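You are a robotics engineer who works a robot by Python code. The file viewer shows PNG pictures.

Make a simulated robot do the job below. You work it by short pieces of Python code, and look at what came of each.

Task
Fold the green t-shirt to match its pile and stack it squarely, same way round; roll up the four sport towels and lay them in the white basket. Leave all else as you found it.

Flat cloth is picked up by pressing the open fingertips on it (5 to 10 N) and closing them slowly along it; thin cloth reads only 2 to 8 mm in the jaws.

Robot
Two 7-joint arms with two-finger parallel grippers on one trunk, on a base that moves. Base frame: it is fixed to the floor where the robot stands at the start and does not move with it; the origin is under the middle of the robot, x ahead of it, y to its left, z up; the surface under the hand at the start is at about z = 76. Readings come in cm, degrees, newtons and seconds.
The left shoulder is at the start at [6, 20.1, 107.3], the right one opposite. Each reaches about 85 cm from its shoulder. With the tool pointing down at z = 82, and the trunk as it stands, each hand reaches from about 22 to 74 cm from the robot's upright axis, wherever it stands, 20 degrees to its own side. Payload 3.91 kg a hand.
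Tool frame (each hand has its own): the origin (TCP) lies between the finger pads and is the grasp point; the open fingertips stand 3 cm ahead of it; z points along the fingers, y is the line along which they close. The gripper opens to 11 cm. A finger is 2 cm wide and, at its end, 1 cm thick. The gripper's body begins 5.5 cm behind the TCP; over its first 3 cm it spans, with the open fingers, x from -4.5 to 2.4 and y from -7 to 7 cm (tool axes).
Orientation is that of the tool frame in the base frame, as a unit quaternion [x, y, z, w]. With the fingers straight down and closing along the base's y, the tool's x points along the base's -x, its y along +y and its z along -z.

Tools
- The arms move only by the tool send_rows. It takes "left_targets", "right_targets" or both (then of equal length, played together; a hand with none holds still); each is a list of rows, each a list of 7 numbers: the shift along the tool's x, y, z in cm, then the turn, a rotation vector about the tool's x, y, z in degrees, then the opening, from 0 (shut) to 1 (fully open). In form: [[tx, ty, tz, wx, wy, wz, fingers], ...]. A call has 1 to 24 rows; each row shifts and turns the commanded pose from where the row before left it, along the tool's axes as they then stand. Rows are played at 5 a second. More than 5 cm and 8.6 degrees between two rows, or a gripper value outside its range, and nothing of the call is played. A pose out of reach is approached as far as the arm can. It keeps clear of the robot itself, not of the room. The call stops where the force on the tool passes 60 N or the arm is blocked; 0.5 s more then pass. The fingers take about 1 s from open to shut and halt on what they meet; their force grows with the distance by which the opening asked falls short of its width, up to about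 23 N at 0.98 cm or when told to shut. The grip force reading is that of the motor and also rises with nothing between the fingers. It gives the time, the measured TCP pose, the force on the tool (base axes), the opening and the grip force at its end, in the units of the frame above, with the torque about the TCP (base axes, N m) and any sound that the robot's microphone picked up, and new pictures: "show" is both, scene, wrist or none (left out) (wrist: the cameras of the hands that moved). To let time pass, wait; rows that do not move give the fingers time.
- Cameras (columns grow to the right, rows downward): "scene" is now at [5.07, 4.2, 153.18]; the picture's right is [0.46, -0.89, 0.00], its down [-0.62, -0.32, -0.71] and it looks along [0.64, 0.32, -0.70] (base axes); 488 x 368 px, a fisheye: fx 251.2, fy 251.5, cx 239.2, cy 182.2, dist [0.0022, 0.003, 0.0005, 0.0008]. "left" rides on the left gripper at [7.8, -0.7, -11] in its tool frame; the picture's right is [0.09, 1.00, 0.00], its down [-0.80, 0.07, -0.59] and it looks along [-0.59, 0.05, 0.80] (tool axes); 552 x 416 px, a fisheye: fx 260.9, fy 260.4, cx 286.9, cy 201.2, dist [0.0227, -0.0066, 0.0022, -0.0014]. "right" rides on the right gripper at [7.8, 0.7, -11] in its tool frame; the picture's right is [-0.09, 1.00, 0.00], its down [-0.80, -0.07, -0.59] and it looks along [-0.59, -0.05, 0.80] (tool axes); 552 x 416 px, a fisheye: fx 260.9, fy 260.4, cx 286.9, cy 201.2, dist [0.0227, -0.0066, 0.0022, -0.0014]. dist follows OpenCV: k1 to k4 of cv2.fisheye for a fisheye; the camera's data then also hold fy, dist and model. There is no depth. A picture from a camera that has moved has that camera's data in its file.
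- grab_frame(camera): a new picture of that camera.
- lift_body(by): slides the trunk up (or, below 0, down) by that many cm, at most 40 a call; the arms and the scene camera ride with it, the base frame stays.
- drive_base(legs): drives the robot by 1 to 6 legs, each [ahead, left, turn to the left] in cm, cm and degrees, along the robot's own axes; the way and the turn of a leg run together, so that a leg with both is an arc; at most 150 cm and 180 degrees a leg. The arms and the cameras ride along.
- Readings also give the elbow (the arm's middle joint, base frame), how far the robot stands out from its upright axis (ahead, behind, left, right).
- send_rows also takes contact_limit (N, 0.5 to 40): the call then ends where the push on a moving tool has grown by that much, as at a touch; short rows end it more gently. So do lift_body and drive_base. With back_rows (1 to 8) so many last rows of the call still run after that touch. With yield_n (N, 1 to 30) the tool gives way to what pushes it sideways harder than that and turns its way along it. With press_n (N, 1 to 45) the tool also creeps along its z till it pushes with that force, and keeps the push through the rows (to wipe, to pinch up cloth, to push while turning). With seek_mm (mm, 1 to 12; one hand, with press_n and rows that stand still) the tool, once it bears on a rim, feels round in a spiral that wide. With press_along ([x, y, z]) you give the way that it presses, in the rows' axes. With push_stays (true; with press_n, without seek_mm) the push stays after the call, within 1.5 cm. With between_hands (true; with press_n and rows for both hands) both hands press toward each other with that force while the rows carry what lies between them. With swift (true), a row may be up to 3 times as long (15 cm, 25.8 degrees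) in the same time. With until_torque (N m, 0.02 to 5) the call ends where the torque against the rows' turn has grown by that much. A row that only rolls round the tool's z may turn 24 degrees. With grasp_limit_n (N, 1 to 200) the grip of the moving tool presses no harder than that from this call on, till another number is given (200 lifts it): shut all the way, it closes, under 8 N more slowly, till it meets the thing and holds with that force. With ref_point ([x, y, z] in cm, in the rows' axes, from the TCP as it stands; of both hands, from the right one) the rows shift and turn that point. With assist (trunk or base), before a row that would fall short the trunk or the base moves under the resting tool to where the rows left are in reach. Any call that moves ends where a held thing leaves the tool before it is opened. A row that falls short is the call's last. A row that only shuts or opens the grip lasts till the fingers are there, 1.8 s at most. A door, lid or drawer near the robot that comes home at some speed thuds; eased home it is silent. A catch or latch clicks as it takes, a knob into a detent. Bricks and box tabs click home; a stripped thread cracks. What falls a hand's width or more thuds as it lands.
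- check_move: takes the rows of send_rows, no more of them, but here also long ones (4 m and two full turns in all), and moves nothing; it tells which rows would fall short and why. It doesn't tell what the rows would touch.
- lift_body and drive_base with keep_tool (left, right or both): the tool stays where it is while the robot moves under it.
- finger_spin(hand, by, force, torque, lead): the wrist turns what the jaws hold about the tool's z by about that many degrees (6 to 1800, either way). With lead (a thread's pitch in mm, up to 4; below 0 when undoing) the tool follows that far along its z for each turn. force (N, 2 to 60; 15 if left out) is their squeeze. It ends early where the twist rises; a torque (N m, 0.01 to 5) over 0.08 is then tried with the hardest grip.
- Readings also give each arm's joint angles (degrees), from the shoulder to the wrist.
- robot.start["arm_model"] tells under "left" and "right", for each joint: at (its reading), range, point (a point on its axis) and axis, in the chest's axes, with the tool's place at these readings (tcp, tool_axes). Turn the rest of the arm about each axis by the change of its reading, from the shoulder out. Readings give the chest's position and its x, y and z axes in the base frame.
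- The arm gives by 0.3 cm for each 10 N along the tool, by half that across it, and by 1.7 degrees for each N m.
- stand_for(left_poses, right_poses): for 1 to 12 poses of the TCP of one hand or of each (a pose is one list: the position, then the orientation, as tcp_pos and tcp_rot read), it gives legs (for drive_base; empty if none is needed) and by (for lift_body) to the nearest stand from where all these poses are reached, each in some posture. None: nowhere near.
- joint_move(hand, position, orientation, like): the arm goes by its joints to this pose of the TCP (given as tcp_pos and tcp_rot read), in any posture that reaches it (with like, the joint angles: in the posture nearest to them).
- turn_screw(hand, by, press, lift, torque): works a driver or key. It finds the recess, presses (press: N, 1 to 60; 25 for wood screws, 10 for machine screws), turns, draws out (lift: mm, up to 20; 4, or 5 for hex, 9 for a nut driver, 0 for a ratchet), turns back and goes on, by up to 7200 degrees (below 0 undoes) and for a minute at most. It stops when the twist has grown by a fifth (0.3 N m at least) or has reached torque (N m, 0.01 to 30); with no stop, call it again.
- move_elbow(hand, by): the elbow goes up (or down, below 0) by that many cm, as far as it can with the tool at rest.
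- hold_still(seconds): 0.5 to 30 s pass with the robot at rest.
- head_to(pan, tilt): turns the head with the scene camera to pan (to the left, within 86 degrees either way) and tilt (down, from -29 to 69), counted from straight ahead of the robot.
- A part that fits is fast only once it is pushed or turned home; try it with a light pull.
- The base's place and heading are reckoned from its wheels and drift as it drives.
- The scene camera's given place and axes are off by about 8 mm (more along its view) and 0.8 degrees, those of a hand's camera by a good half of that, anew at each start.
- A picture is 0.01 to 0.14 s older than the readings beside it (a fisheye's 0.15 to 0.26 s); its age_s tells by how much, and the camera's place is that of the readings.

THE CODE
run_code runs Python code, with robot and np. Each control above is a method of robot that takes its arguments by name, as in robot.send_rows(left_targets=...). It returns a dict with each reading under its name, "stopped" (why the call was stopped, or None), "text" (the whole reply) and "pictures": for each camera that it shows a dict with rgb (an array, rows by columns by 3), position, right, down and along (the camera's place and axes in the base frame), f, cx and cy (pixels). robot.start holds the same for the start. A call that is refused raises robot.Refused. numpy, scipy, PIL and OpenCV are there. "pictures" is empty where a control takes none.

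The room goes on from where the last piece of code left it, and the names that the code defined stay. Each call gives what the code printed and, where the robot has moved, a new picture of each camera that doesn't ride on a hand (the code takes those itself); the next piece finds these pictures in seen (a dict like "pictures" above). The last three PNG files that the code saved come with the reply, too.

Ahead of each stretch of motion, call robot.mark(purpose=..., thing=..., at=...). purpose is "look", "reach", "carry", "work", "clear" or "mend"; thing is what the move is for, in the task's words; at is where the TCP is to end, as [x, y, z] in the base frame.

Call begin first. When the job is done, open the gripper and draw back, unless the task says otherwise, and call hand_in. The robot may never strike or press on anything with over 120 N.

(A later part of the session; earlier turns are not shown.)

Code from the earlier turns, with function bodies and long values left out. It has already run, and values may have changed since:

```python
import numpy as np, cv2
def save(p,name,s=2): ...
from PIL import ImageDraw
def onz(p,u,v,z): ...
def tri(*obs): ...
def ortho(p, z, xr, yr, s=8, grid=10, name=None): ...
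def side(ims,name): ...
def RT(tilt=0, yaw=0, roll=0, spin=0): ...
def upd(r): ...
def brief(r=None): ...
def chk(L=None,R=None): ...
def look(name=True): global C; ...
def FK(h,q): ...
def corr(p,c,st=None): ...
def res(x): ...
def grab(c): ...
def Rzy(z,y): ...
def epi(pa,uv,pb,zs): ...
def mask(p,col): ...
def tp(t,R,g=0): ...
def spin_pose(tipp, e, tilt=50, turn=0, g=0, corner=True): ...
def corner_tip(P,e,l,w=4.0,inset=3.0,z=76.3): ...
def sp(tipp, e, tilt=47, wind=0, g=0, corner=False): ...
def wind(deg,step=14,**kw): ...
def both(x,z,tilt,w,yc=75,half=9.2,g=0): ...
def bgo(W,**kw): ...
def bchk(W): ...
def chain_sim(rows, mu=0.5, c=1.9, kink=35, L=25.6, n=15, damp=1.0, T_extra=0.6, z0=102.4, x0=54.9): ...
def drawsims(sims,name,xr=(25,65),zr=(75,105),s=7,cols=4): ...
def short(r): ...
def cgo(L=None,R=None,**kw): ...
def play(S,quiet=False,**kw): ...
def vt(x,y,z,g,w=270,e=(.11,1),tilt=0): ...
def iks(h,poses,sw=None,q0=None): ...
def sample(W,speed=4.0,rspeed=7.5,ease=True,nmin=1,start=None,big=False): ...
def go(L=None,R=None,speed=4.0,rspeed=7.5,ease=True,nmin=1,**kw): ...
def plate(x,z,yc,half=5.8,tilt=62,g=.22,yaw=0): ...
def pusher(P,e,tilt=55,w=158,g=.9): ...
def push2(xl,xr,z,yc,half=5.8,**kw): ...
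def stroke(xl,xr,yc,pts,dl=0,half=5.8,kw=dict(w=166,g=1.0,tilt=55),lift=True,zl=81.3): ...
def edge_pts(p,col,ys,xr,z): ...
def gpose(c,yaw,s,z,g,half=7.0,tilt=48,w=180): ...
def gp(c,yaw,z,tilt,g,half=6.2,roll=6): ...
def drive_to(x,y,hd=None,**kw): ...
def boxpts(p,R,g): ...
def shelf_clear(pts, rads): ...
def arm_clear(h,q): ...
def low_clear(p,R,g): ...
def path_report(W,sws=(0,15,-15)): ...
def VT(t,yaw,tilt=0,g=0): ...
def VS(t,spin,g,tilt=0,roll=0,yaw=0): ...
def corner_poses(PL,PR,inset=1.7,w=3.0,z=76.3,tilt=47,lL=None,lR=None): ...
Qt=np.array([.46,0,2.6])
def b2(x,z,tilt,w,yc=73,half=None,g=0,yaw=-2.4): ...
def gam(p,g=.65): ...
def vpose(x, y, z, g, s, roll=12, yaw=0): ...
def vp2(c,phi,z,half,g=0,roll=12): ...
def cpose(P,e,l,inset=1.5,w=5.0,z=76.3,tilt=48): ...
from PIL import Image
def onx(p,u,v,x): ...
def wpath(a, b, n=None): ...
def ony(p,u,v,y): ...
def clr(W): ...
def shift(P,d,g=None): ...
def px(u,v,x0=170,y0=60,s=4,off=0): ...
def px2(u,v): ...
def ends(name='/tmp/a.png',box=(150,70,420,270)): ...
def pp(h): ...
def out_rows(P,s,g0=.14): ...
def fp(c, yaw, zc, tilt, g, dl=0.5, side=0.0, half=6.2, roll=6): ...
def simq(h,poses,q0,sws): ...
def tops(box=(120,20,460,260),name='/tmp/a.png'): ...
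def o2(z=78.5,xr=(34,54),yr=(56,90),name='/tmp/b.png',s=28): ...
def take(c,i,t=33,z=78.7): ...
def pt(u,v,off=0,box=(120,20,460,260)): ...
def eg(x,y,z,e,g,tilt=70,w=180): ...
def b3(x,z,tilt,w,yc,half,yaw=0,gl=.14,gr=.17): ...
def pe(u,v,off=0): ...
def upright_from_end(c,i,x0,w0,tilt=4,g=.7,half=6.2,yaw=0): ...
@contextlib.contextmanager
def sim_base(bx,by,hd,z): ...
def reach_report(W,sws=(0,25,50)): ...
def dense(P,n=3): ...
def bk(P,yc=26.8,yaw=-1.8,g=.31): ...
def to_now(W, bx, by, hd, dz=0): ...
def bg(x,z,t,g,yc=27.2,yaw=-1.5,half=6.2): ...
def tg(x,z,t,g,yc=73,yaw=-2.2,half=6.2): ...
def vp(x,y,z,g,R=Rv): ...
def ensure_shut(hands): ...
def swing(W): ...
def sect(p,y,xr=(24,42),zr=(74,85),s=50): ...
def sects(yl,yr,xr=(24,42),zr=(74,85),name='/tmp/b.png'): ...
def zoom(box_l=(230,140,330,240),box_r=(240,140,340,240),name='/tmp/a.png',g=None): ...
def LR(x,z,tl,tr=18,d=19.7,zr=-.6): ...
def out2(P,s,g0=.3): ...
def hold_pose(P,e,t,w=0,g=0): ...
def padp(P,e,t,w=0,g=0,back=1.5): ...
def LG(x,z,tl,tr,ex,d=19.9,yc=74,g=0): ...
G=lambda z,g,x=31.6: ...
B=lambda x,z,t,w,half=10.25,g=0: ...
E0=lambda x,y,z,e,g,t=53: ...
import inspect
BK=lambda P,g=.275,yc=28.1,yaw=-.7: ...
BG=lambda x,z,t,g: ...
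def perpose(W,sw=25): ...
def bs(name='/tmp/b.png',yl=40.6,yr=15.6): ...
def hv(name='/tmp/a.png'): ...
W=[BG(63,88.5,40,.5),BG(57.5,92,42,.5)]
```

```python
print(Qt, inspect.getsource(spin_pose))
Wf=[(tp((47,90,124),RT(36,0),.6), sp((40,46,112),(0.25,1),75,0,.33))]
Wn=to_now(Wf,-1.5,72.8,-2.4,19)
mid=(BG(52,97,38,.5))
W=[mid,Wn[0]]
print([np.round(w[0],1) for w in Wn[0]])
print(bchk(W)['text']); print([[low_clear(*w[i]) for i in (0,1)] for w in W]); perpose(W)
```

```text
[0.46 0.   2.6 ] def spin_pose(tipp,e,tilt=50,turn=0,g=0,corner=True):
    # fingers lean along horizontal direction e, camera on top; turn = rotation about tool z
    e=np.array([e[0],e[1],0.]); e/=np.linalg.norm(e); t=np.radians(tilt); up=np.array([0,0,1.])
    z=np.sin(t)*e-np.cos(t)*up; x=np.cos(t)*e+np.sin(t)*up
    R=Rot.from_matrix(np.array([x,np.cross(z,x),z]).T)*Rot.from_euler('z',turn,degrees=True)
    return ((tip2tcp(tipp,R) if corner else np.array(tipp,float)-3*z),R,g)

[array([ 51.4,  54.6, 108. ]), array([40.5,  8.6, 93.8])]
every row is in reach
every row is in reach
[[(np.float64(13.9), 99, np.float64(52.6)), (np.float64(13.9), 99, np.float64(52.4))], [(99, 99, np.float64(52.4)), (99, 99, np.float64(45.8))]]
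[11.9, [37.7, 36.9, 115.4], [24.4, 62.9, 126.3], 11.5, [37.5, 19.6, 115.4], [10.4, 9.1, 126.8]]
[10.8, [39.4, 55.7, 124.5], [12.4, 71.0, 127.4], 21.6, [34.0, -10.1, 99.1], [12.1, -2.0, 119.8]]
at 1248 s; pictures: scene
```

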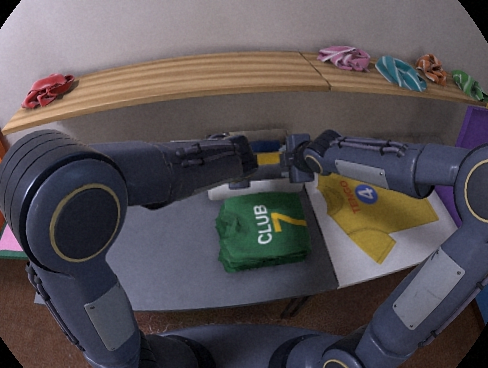

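```python
S=sample({'left':[w[0] for w in W],'right':[w[1] for w in W]},4,7.5,True,1,big=False)
print([min(low_clear(*s)[0] for s in S[h]) for h in S],[min(boxpts(*s)[:,2].min() for s in S[h]) for h in S],[min(shelf_clear(boxpts(*s),0) for s in S[h]) for h in S])
robot.mark(purpose='reach',thing='red sport towel',at=[45,90,126])
bgo(W)
r=upd(robot.lift_body(by=19)); print(r['chest position'])
drive_to(-1.5,73.5,-2.4)
look(); save(C['scene'],'/tmp/a.png',3); save(C['left'],'/tmp/b.png',2)
side([ortho(C['scene'],115,(56,90),(72,108),22,2),ortho(C['left'],115,(56,90),(72,108),22,2)],'/tmp/c.png')
brief()
```

```text
[np.float64(9.8), np.float64(9.9)] [np.float64(95.05448758232335), np.float64(86.15679253045288)] [np.float64(6.497790817161146), np.float64(7.289970725255984)]
t 1251.7 stopped: None
left [ 51.4  54.5 108. ] z [ 0.59 -0.05 -0.81] y [0.09 1.   0.  ] F [1.2, 0.8, 0.1] open 6.53 gf 0.0 elb [12.7, 71.9, 127.0] q [-61.7, 0.2, -40.6, 101.9, -37.3, 54.0, 32.9]
right [40.56  8.61 93.89] z [ 0.32  0.91 -0.26] y [-0.94  0.33  0.  ] F [0.0, 0.8, 0.0] open 3.58 gf 0.1 elb [15.5, 1.9, 121.6] q [30.3, 24.9, -7.8, 100.1, 51.8, 88.4, -137.1]
["left joints allow a turn about the tool's z of: [200.0, -140.0]", "right joints allow a turn about the tool's z of: [320.0, -40.0]"]
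[2.6, 41.28, 114.26]
base [-3.12, 73.13, -2.4] None 1257.1
t 1257.1 stopped: None
left [ 44.71  90.98 127.01] z [ 0.59  0.   -0.81] y [0. 1. 0.] F [1.2, 0.8, 0.2] open 6.53 gf 0.1 elb [4.5, 104.7, 146.1] q [-69.2, 0.3, -48.3, 101.9, -37.2, 53.9, 32.8]
right [ 38.17  44.27 112.84] z [ 0.23  0.94 -0.26] y [-0.97  0.24  0.  ] F [0.1, 0.7, -0.1] open 3.58 gf 0.0 elb [14.2, 35.4, 140.6] q [29.0, 25.3, -9.4, 99.7, 51.9, 89.1, -137.4]
at 1257 s; pictures: scene, a.png, b.png, c.png
```

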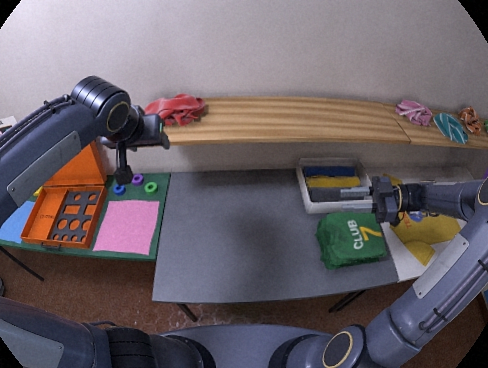

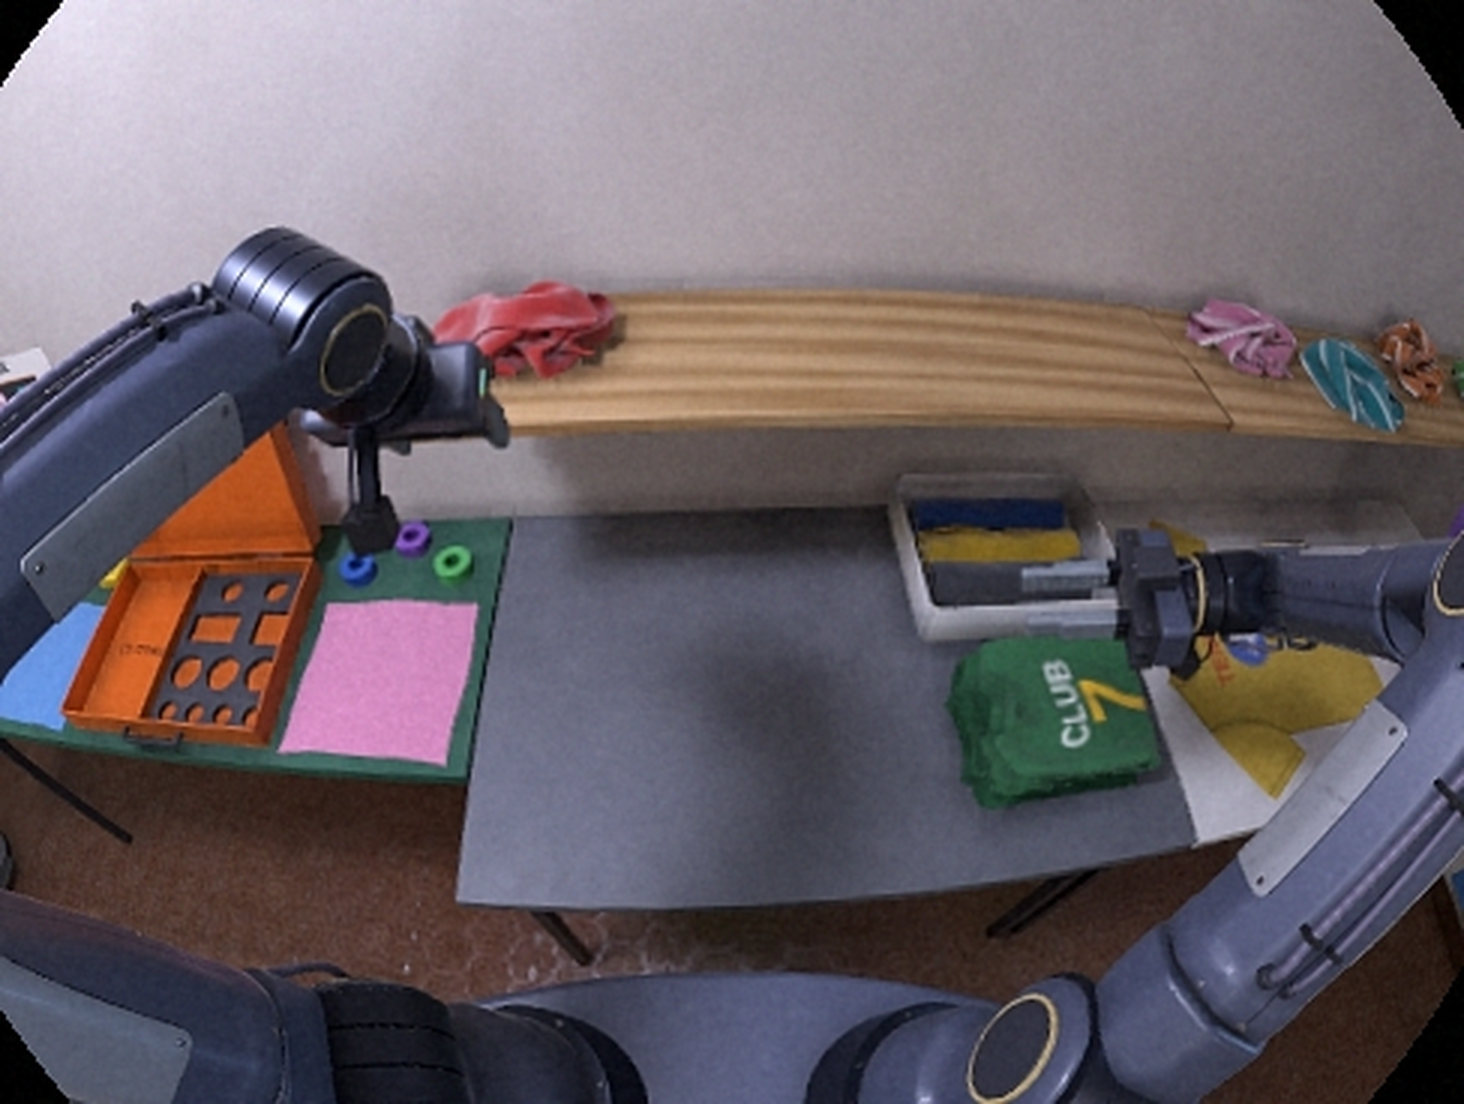

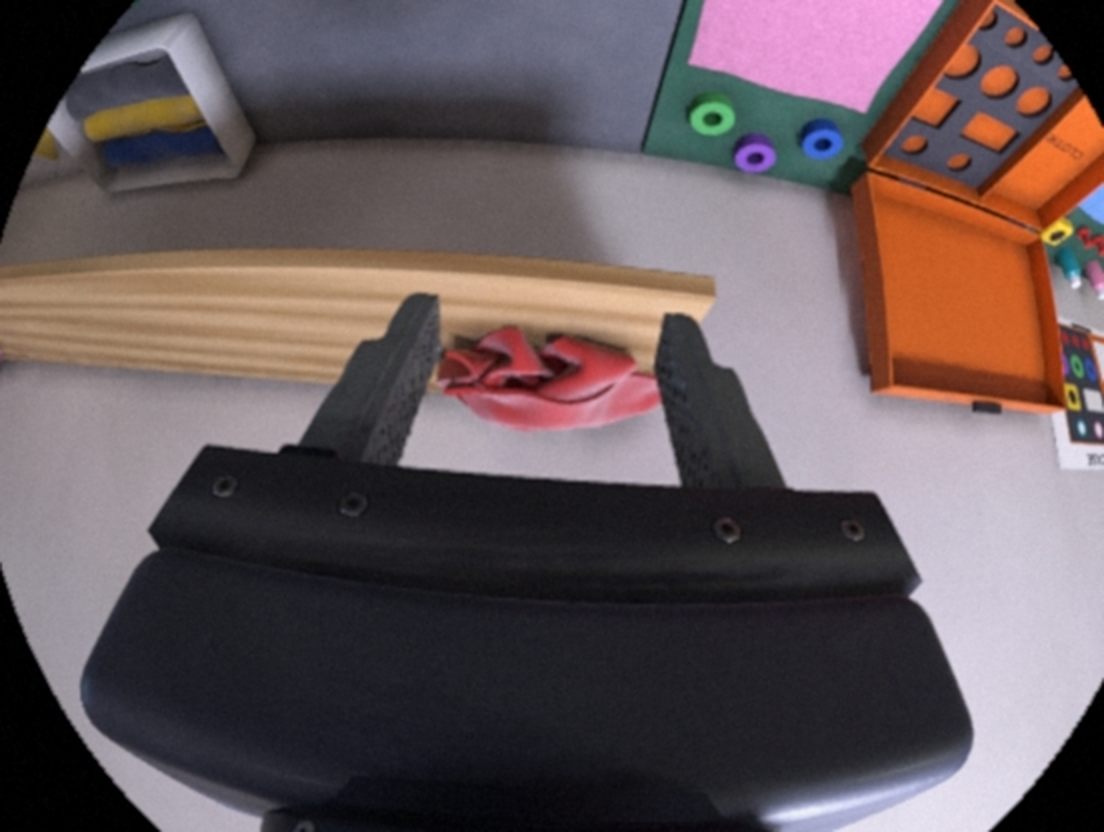

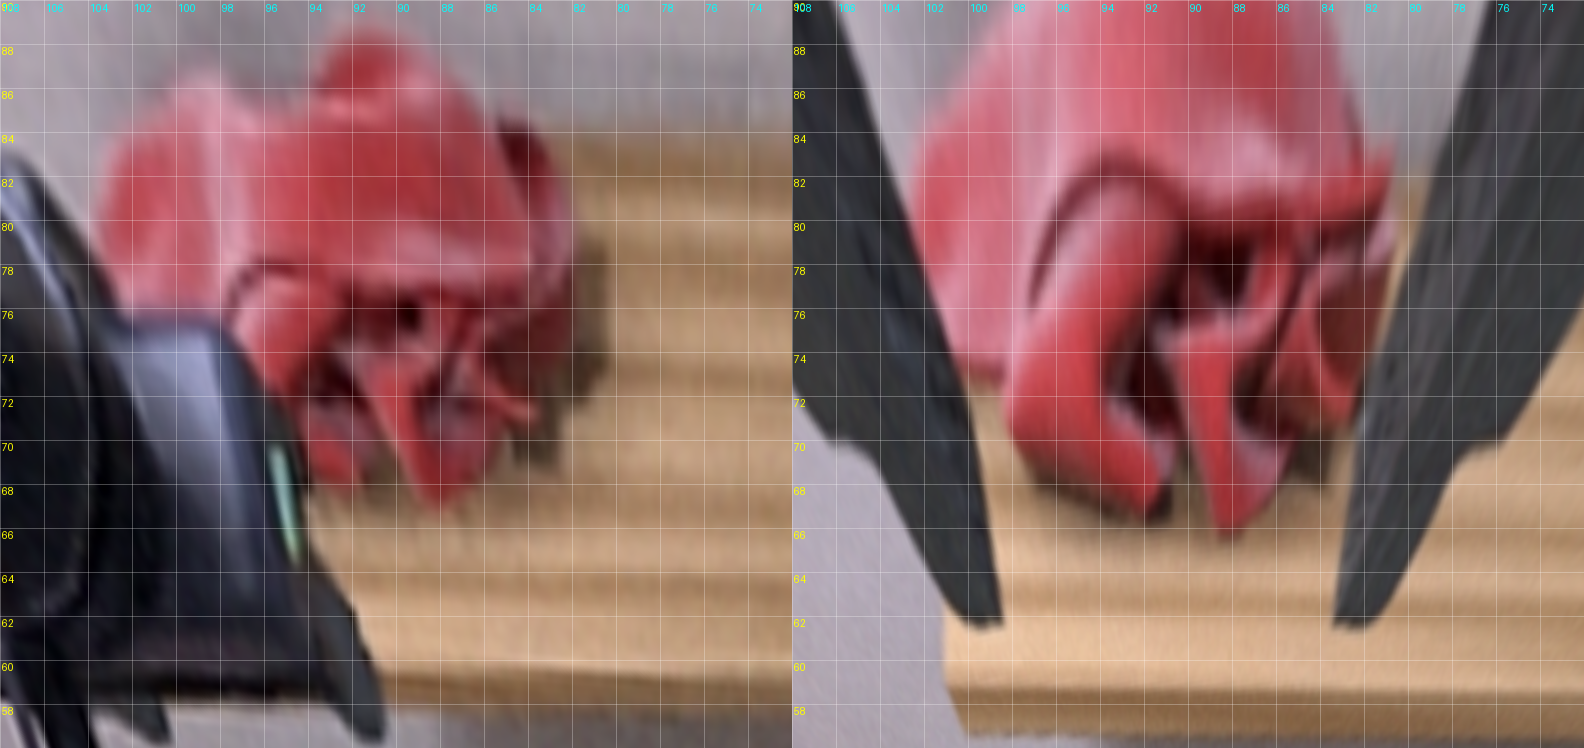

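```python
C0=dict(C)
robot.mark(purpose='reach',thing='red sport towel',at=[71,94,129])
cgo([tp((60,93,127),RT(36),.6),tp((72.5,94,127),RT(36),.6)])
look()
save(C['left'],'/tmp/a.png',3)
side([ortho(C['scene'],115.5,(60,90),(76,108),28,2),ortho(C['left'],115.5,(60,90),(76,108),28,2)],'/tmp/c.png')
```

```text
t 1259.9 stopped: None
left [ 71.39  94.12 129.99] z [ 0.59  0.   -0.81] y [-0.  1.  0.] F [1.2, 1.0, 0.2] open 6.53 gf 0.2 elb [29.7, 92.9, 136.2] q [-14.8, 51.8, -34.3, 21.1, 8.3, 73.6, -2.5]
right [ 38.15  44.26 112.86] z [ 0.23  0.94 -0.26] y [-0.97  0.24  0.  ] F [-0.2, 0.9, -0.1] open 3.58 gf 0.1 elb [14.1, 35.4, 140.6] q [29.0, 25.1, -9.4, 99.9, 51.9, 89.2, -137.4]
["left joints allow a turn about the tool's z of: [170.0, -180.0]"]
at 1260 s; pictures: scene, a.png, c.png
```

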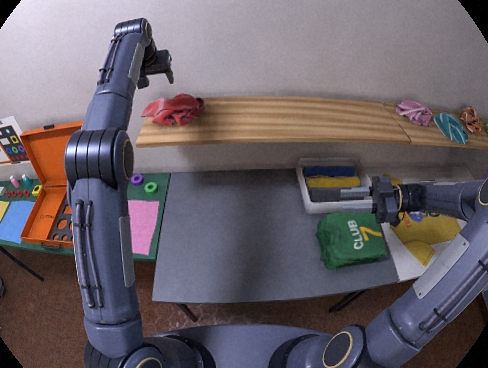

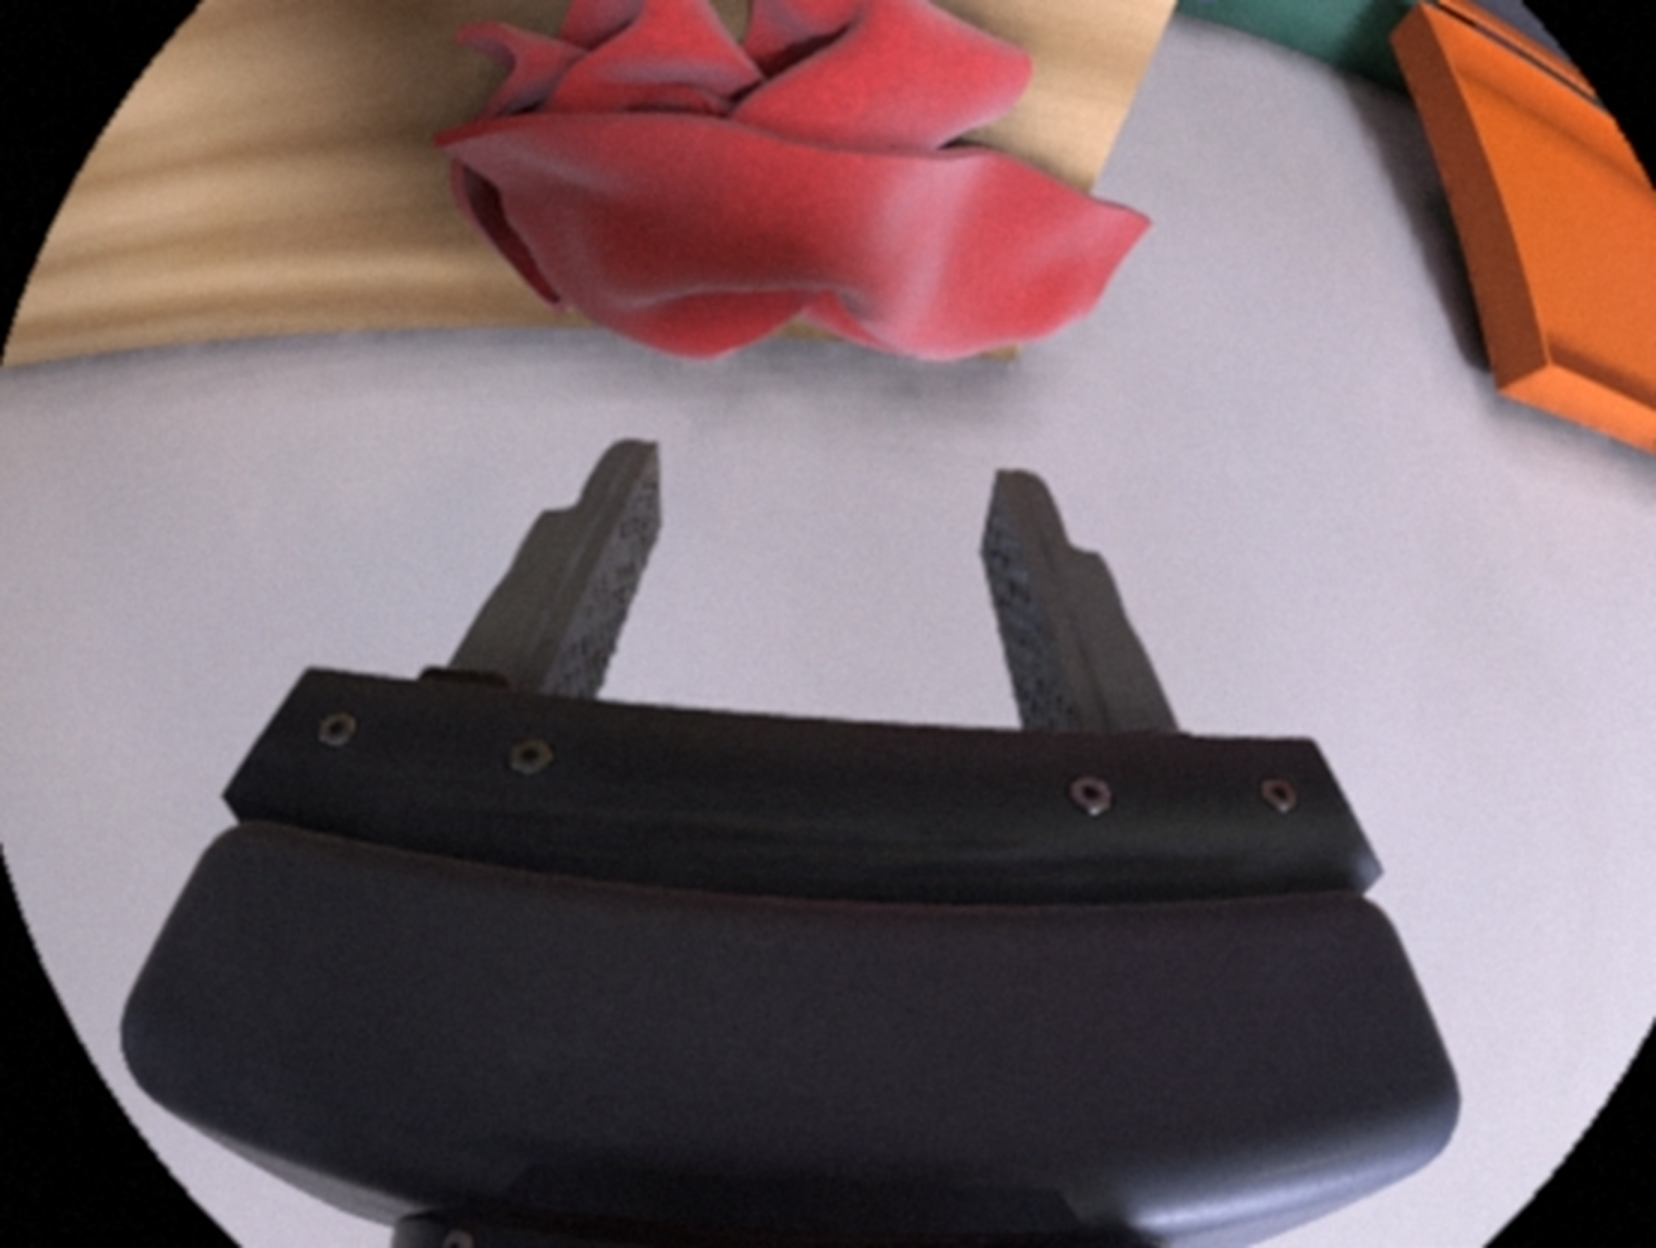

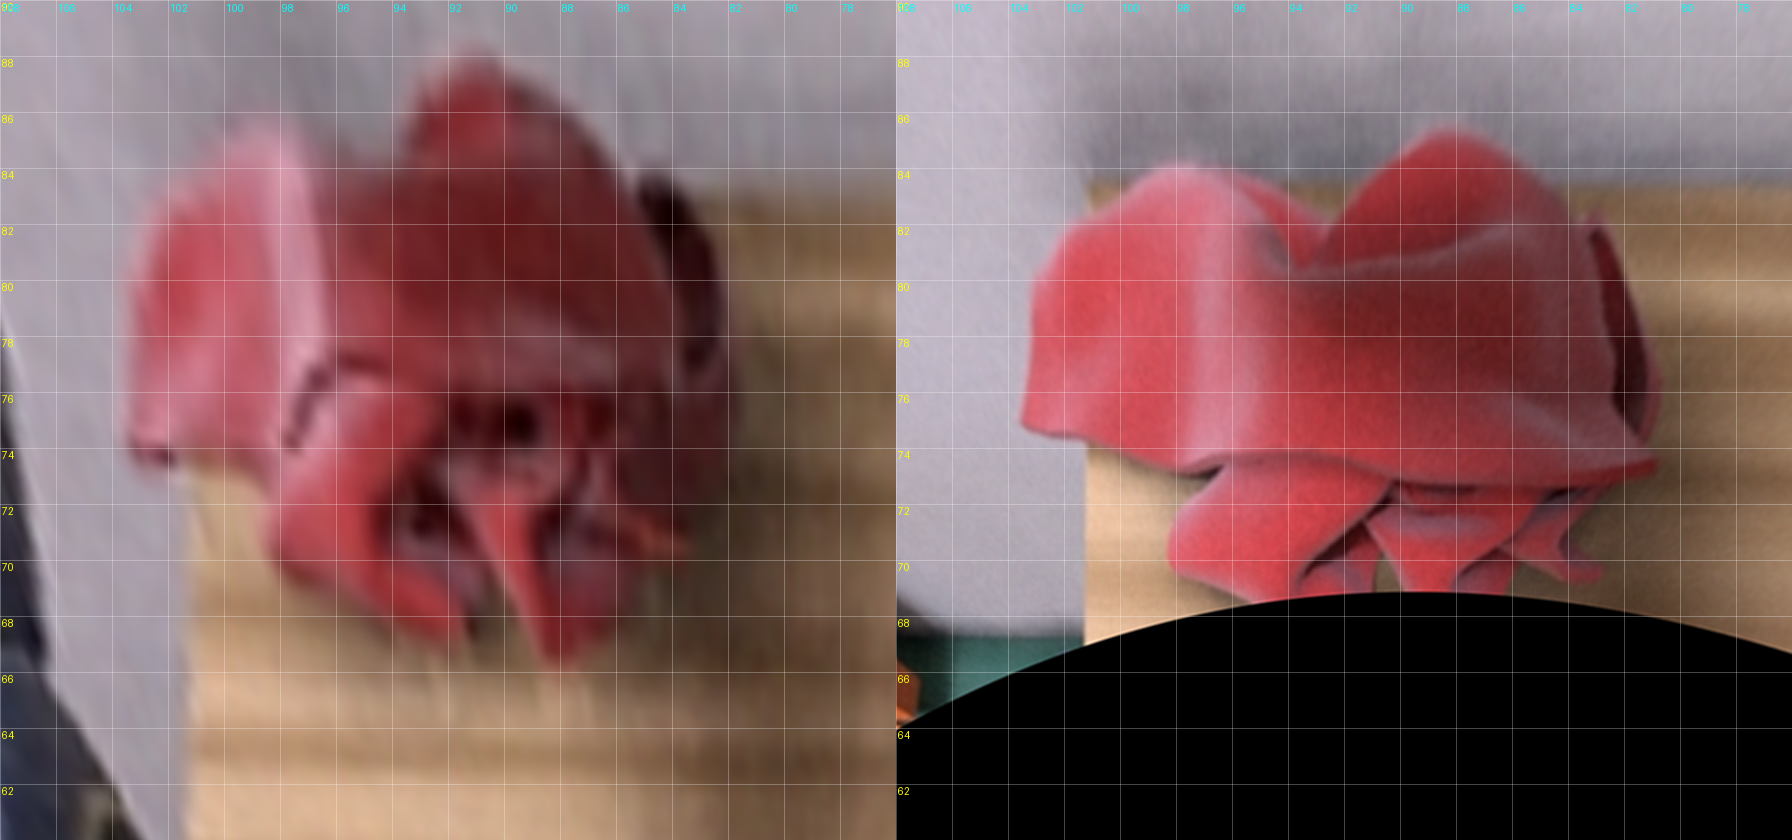

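```python
def zc(p,box,s,step=10):
    x0,y0,x1,y1=box; I=Image.fromarray(p['rgb']).crop(box).resize(((x1-x0)*s,(y1-y0)*s),Image.BICUBIC); D=ImageDraw.Draw(I,'RGBA')
    for u in range((x0//step+1)*step,x1,step): D.line([((u-x0+.5)*s,0),((u-x0+.5)*s,I.height)],fill=(255,255,255,50)); D.text(((u-x0+.5)*s+2,2),str(u),fill=(0,255,255,255))
    for v in range((y0//step+1)*step,y1,step): D.line([(0,(v-y0+.5)*s),(I.width,(v-y0+.5)*s)],fill=(255,255,255,50)); D.text((2,(v-y0+.5)*s+1),str(v),fill=(255,255,0,255))
    return I
zc(C['left'],(130,0,400,130),7).save('/tmp/a.png')
zc(C0['left'],(205,150,345,225),13).save('/tmp/b.png')
side([zc(C['scene'],(135,88,215,132),12,5),zc(C0['scene'],(135,88,215,132),12,5)],'/tmp/c.png')
```

```text
at 1260 s; pictures: a.png, b.png, c.png
```

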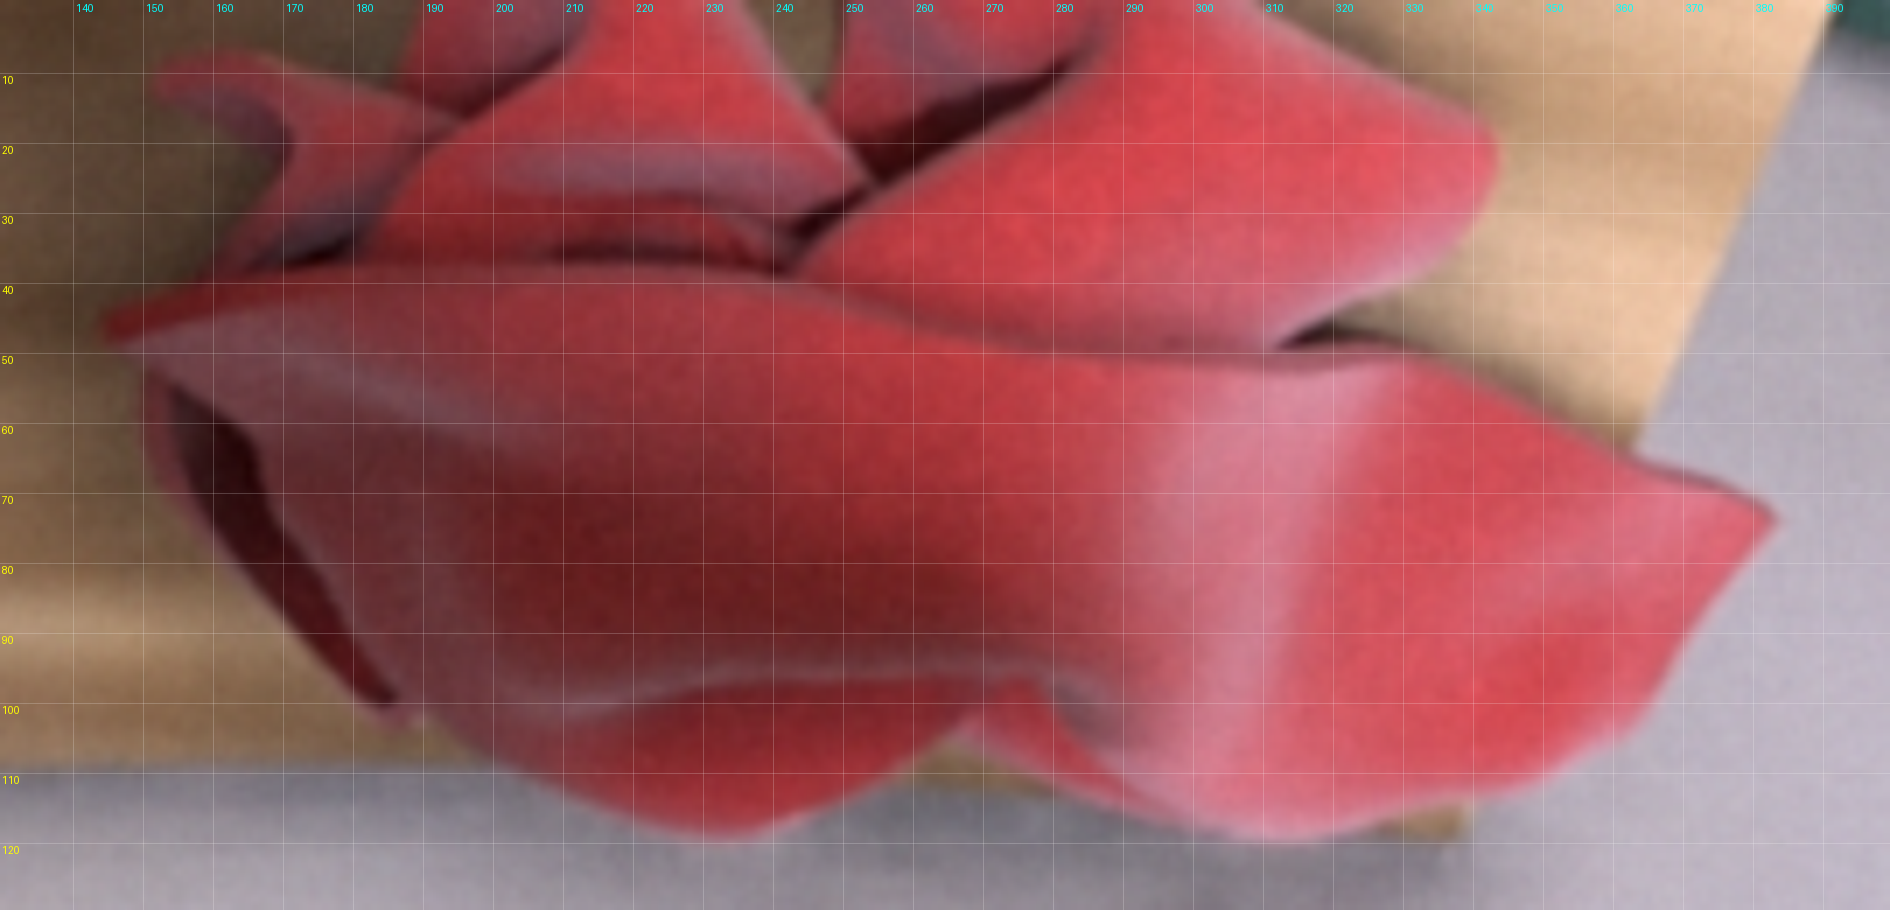

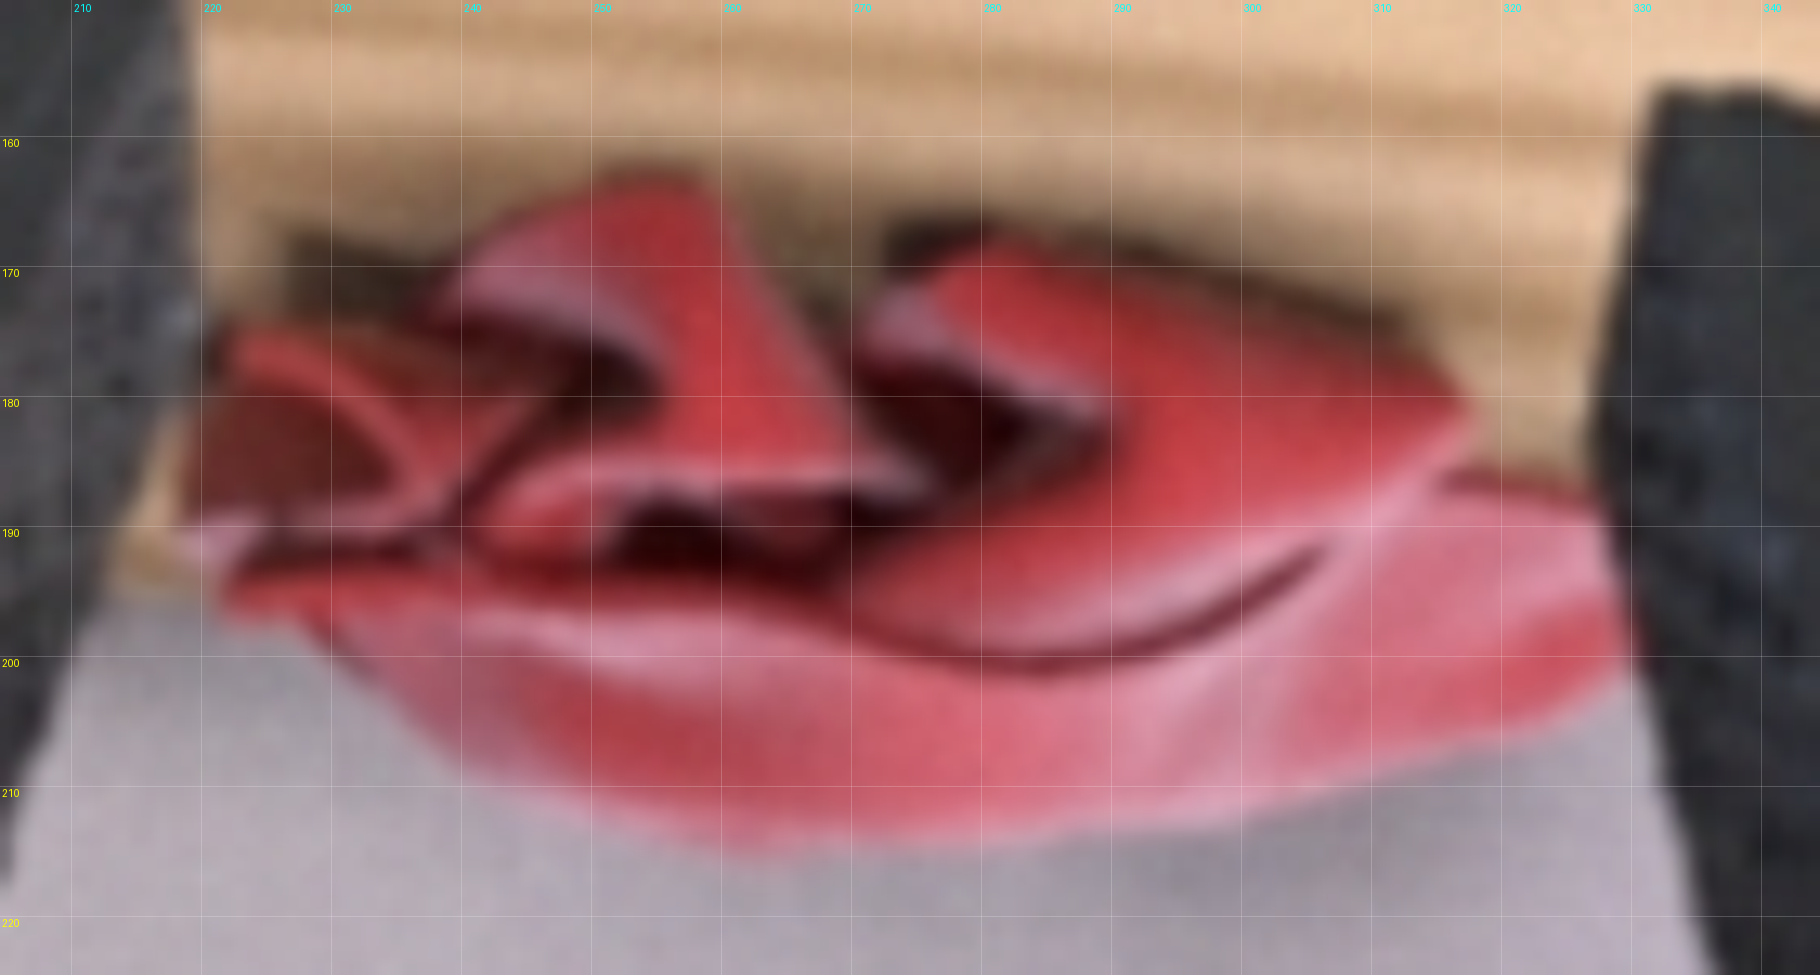

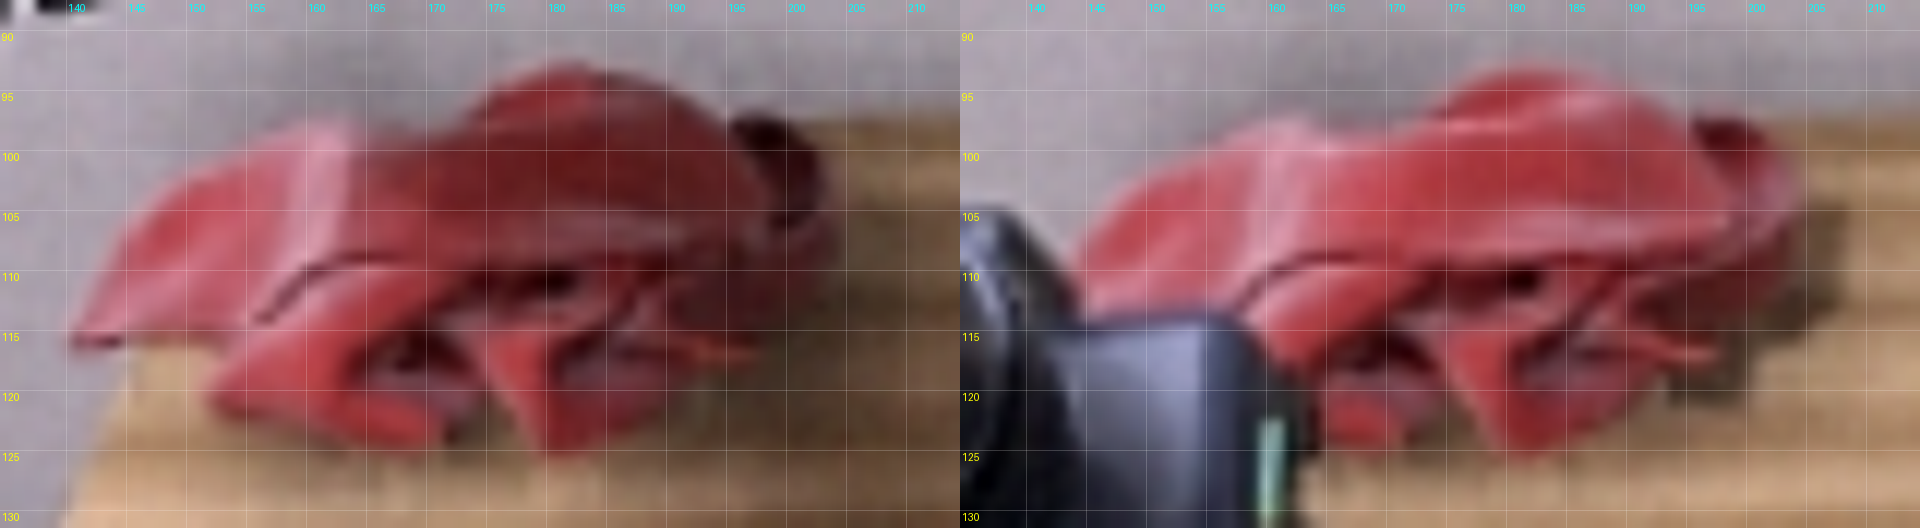

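```python
print('R corner',tri((C['left'],144,46),(C0['left'],221.5,195)), tri((C['left'],144,46),(C0['left'],221.5,195),(C0['scene'],201,107.5)))
print('L corner',tri((C['left'],383,73.5),(C['scene'],140,116)), [np.round(onz(C['left'],383,73.5,z),1) for z in (114,114.7,115.5)])
print('shelf end',np.round(onz(C['left'],363,64,114.2),1),np.round(onz(C['left'],390,0,114.2),1),np.round(onz(C['left'],339,116,114.2),1), np.round(onz(C['scene'],145.5,117,114.2),1))
print('edge pts',tri((C['left'],312,49),(C0['left'],306,192)),tri((C['left'],242,39),(C0['left'],269,196)), tri((C['left'],343,22),(C0['left'],317.5,181)))
print('wall',np.round(onz(C['left'],150,109,114.2),1))
print('under R corner', tri((C['left'],151,11),(C0['left'],222.5,176)), tri((C['left'],150,56),(C0['left'],218.5,191)))
```

```text
R corner (array([ 70.91,  82.93, 118.51]), [0.03166868616130453, 0.03166868616131127]) (array([ 71.5 ,  82.52, 118.18]), [0.25378190870774997, 0.3302936784396879, 0.36790945833756206])
L corner (array([ 75.92, 104.27, 114.27]), [0.1152538080497093, 0.11525380804969339]) [array([ 76.2, 104.3, 114. ]), array([ 75.5, 103.9, 114.7]), array([ 74.9, 103.5, 115.5])]
shelf end [ 75.3 101.7 114.2] [ 67.6 101.7 114.2] [ 84.4 101.6 114.2] [ 75.  102.1 114.2]
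edge pts (array([ 72.73,  96.44, 116.28]), [0.23608164104056995, 0.23608164104058912]) (array([ 70.96,  90.61, 118.04]), [0.09561230263219751, 0.09561230263221179]) (array([ 70.24,  98.24, 115.15]), [0.09598331419340589, 0.0959833141934086])
wall [ 85.2  76.7 114.2]
under R corner (array([ 69.23,  83.01, 115.93]), [0.014538461389050397, 0.014538461389024395]) (array([ 73.45,  81.91, 116.93]), [0.07491442861213699, 0.07491442861211922])
at 1260 s; pictures: none, as the robot has not moved
```

```python
print('lid corner',tri((C['left'],1500/3,392/3),(C0['left'],873/2,395/2)), tri((C['left'],1390/3,35/3),(C0['left'],852/2,182/2)))
eA=np.array([.62,-.785]); eA/=np.linalg.norm(eA)
tipA=np.array([77.35,102.7,114.45]); e3=np.r_[eA,0]
for e in [(.62,-.785),(.7,-.7),(.5,-.866)]:
    e3=np.r_[np.array(e)/np.linalg.norm(e),0]
    W=[sp((72,106,123),(.9,-.5),62,-40,.4),sp(tipA-5*e3,e,88,-90,.33),sp(tipA,e,88,-90,.33)]
    print(e,chk(W,None)['text'])
```

```text
lid corner (array([ 83.92, 131.85, 110.63]), [0.10116821310841917, 0.10116821310848818]) (array([ 79.5 , 132.78,  79.58]), [0.17553882171859936, 0.17553882171853788])
every row is in reach
(0.62, -0.785) every row is in reach
every row is in reach
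(0.7, -0.7) every row is in reach
left hand would fall short: row 2, 3 (row 2: joint 4 at its end (1 is at the shoulder); short by 1.9 cm and 12.0 degrees; no clear posture reaches the last pose from here; it does with the base 10.0 cm ahead and 0.0 to the left; it does with the tool turned by [1.0, -1.0, 30.0] degrees about the base axes; with assist the robot looks for a place from which the rows are in reach)
(0.5, -0.866) left hand would fall short: row 2, 3 (row 2: joint 4 at its end (1 is at the shoulder); short by 1.9 cm and 12.0 degrees; no clear posture reaches the last pose from here; it does with the base 10.0 cm ahead and 0.0 to the left; it does with the tool turned by [1.0, -1.0, 30.0] degrees about the base axes; with assist the robot looks for a place from which the rows are in reach)
at 1260 s; pictures: scene
```

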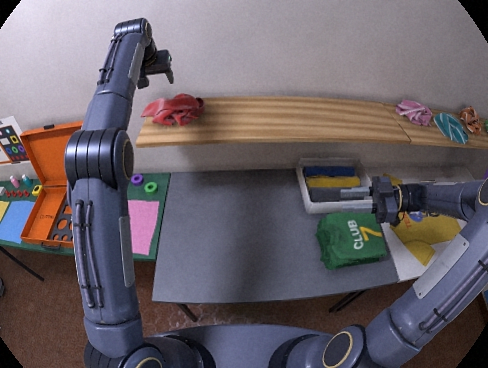

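```python
eA=np.array([.65,-.76]); eA/=np.linalg.norm(eA); e3=np.r_[eA,0]
W=[sp((72.5,105.5,123.5),(.9,-.45),62,-42,.42),sp(tipA-4.5*e3,eA,88,-90,.33)]
S=sample({'left':W},4,7.5,True,1,big=False)['left']
def shelf2(B):
    e=59.3; dx=np.maximum(e-B[:,0],0); dy=np.maximum(B[:,1]-101.7,0); dz=np.maximum(np.maximum(111.5-B[:,2],B[:,2]-114.2),0); return np.sqrt(dx**2+dy**2+dz**2).min()
print([round(float(shelf2(boxpts(*s))),1) for s in S]); print([round(float(boxpts(*s)[:,0].max()),1) for s in S]); print([round(float(boxpts(*s)[:,1].max()),1) for s in S])
robot.mark(purpose='reach',thing='red sport towel',at=[75.4,105,114.5])
C1=dict(C)
cgo(W)
look(); save(C['left'],'/tmp/a.png',3); zc(C['scene'],(90,60,215,150),12,5).save('/tmp/b.png')
```

```text
[16.5, 15.4, 14.2, 13.0, 12.4, 12.5, 11.2, 10.2, 9.5, 9.1, 8.7, 8.1, 6.5, 5.3, 5.2, 6.0, 6.9, 7.7, 8.0]
[71.8, 71.7, 71.6, 71.5, 71.3, 71.1, 70.9, 70.7, 70.4, 70.1, 70.1, 70.2, 70.2, 70.3, 70.4, 71.6, 72.8, 74.0, 74.5]
[102.3, 104.6, 106.7, 108.7, 111.0, 113.7, 116.1, 118.2, 119.9, 121.2, 122.0, 122.8, 123.4, 124.0, 124.4, 124.7, 124.9, 124.9, 125.0]
t 1264.8 stopped: None
left [ 72.53 108.16 114.57] z [ 0.65 -0.76 -0.03] y [ 0.03 -0.02  1.  ] F [-2.2, 2.4, 0.9] open 3.65 gf 0.0 elb [28.9, 115.9, 112.0] q [43.9, 79.8, 95.9, 29.4, -24.7, 64.5, -171.8]
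right [ 38.16  44.34 112.87] z [ 0.23  0.94 -0.26] y [-0.97  0.24  0.  ] F [0.1, 0.5, -0.1] open 3.58 gf 0.0 elb [14.1, 35.5, 140.6] q [28.9, 25.1, -9.5, 99.9, 51.9, 89.2, -137.4]
["left joints allow a turn about the tool's z of: [0.0, -360.0]"]
at 1265 s; pictures: scene, a.png, b.png
```

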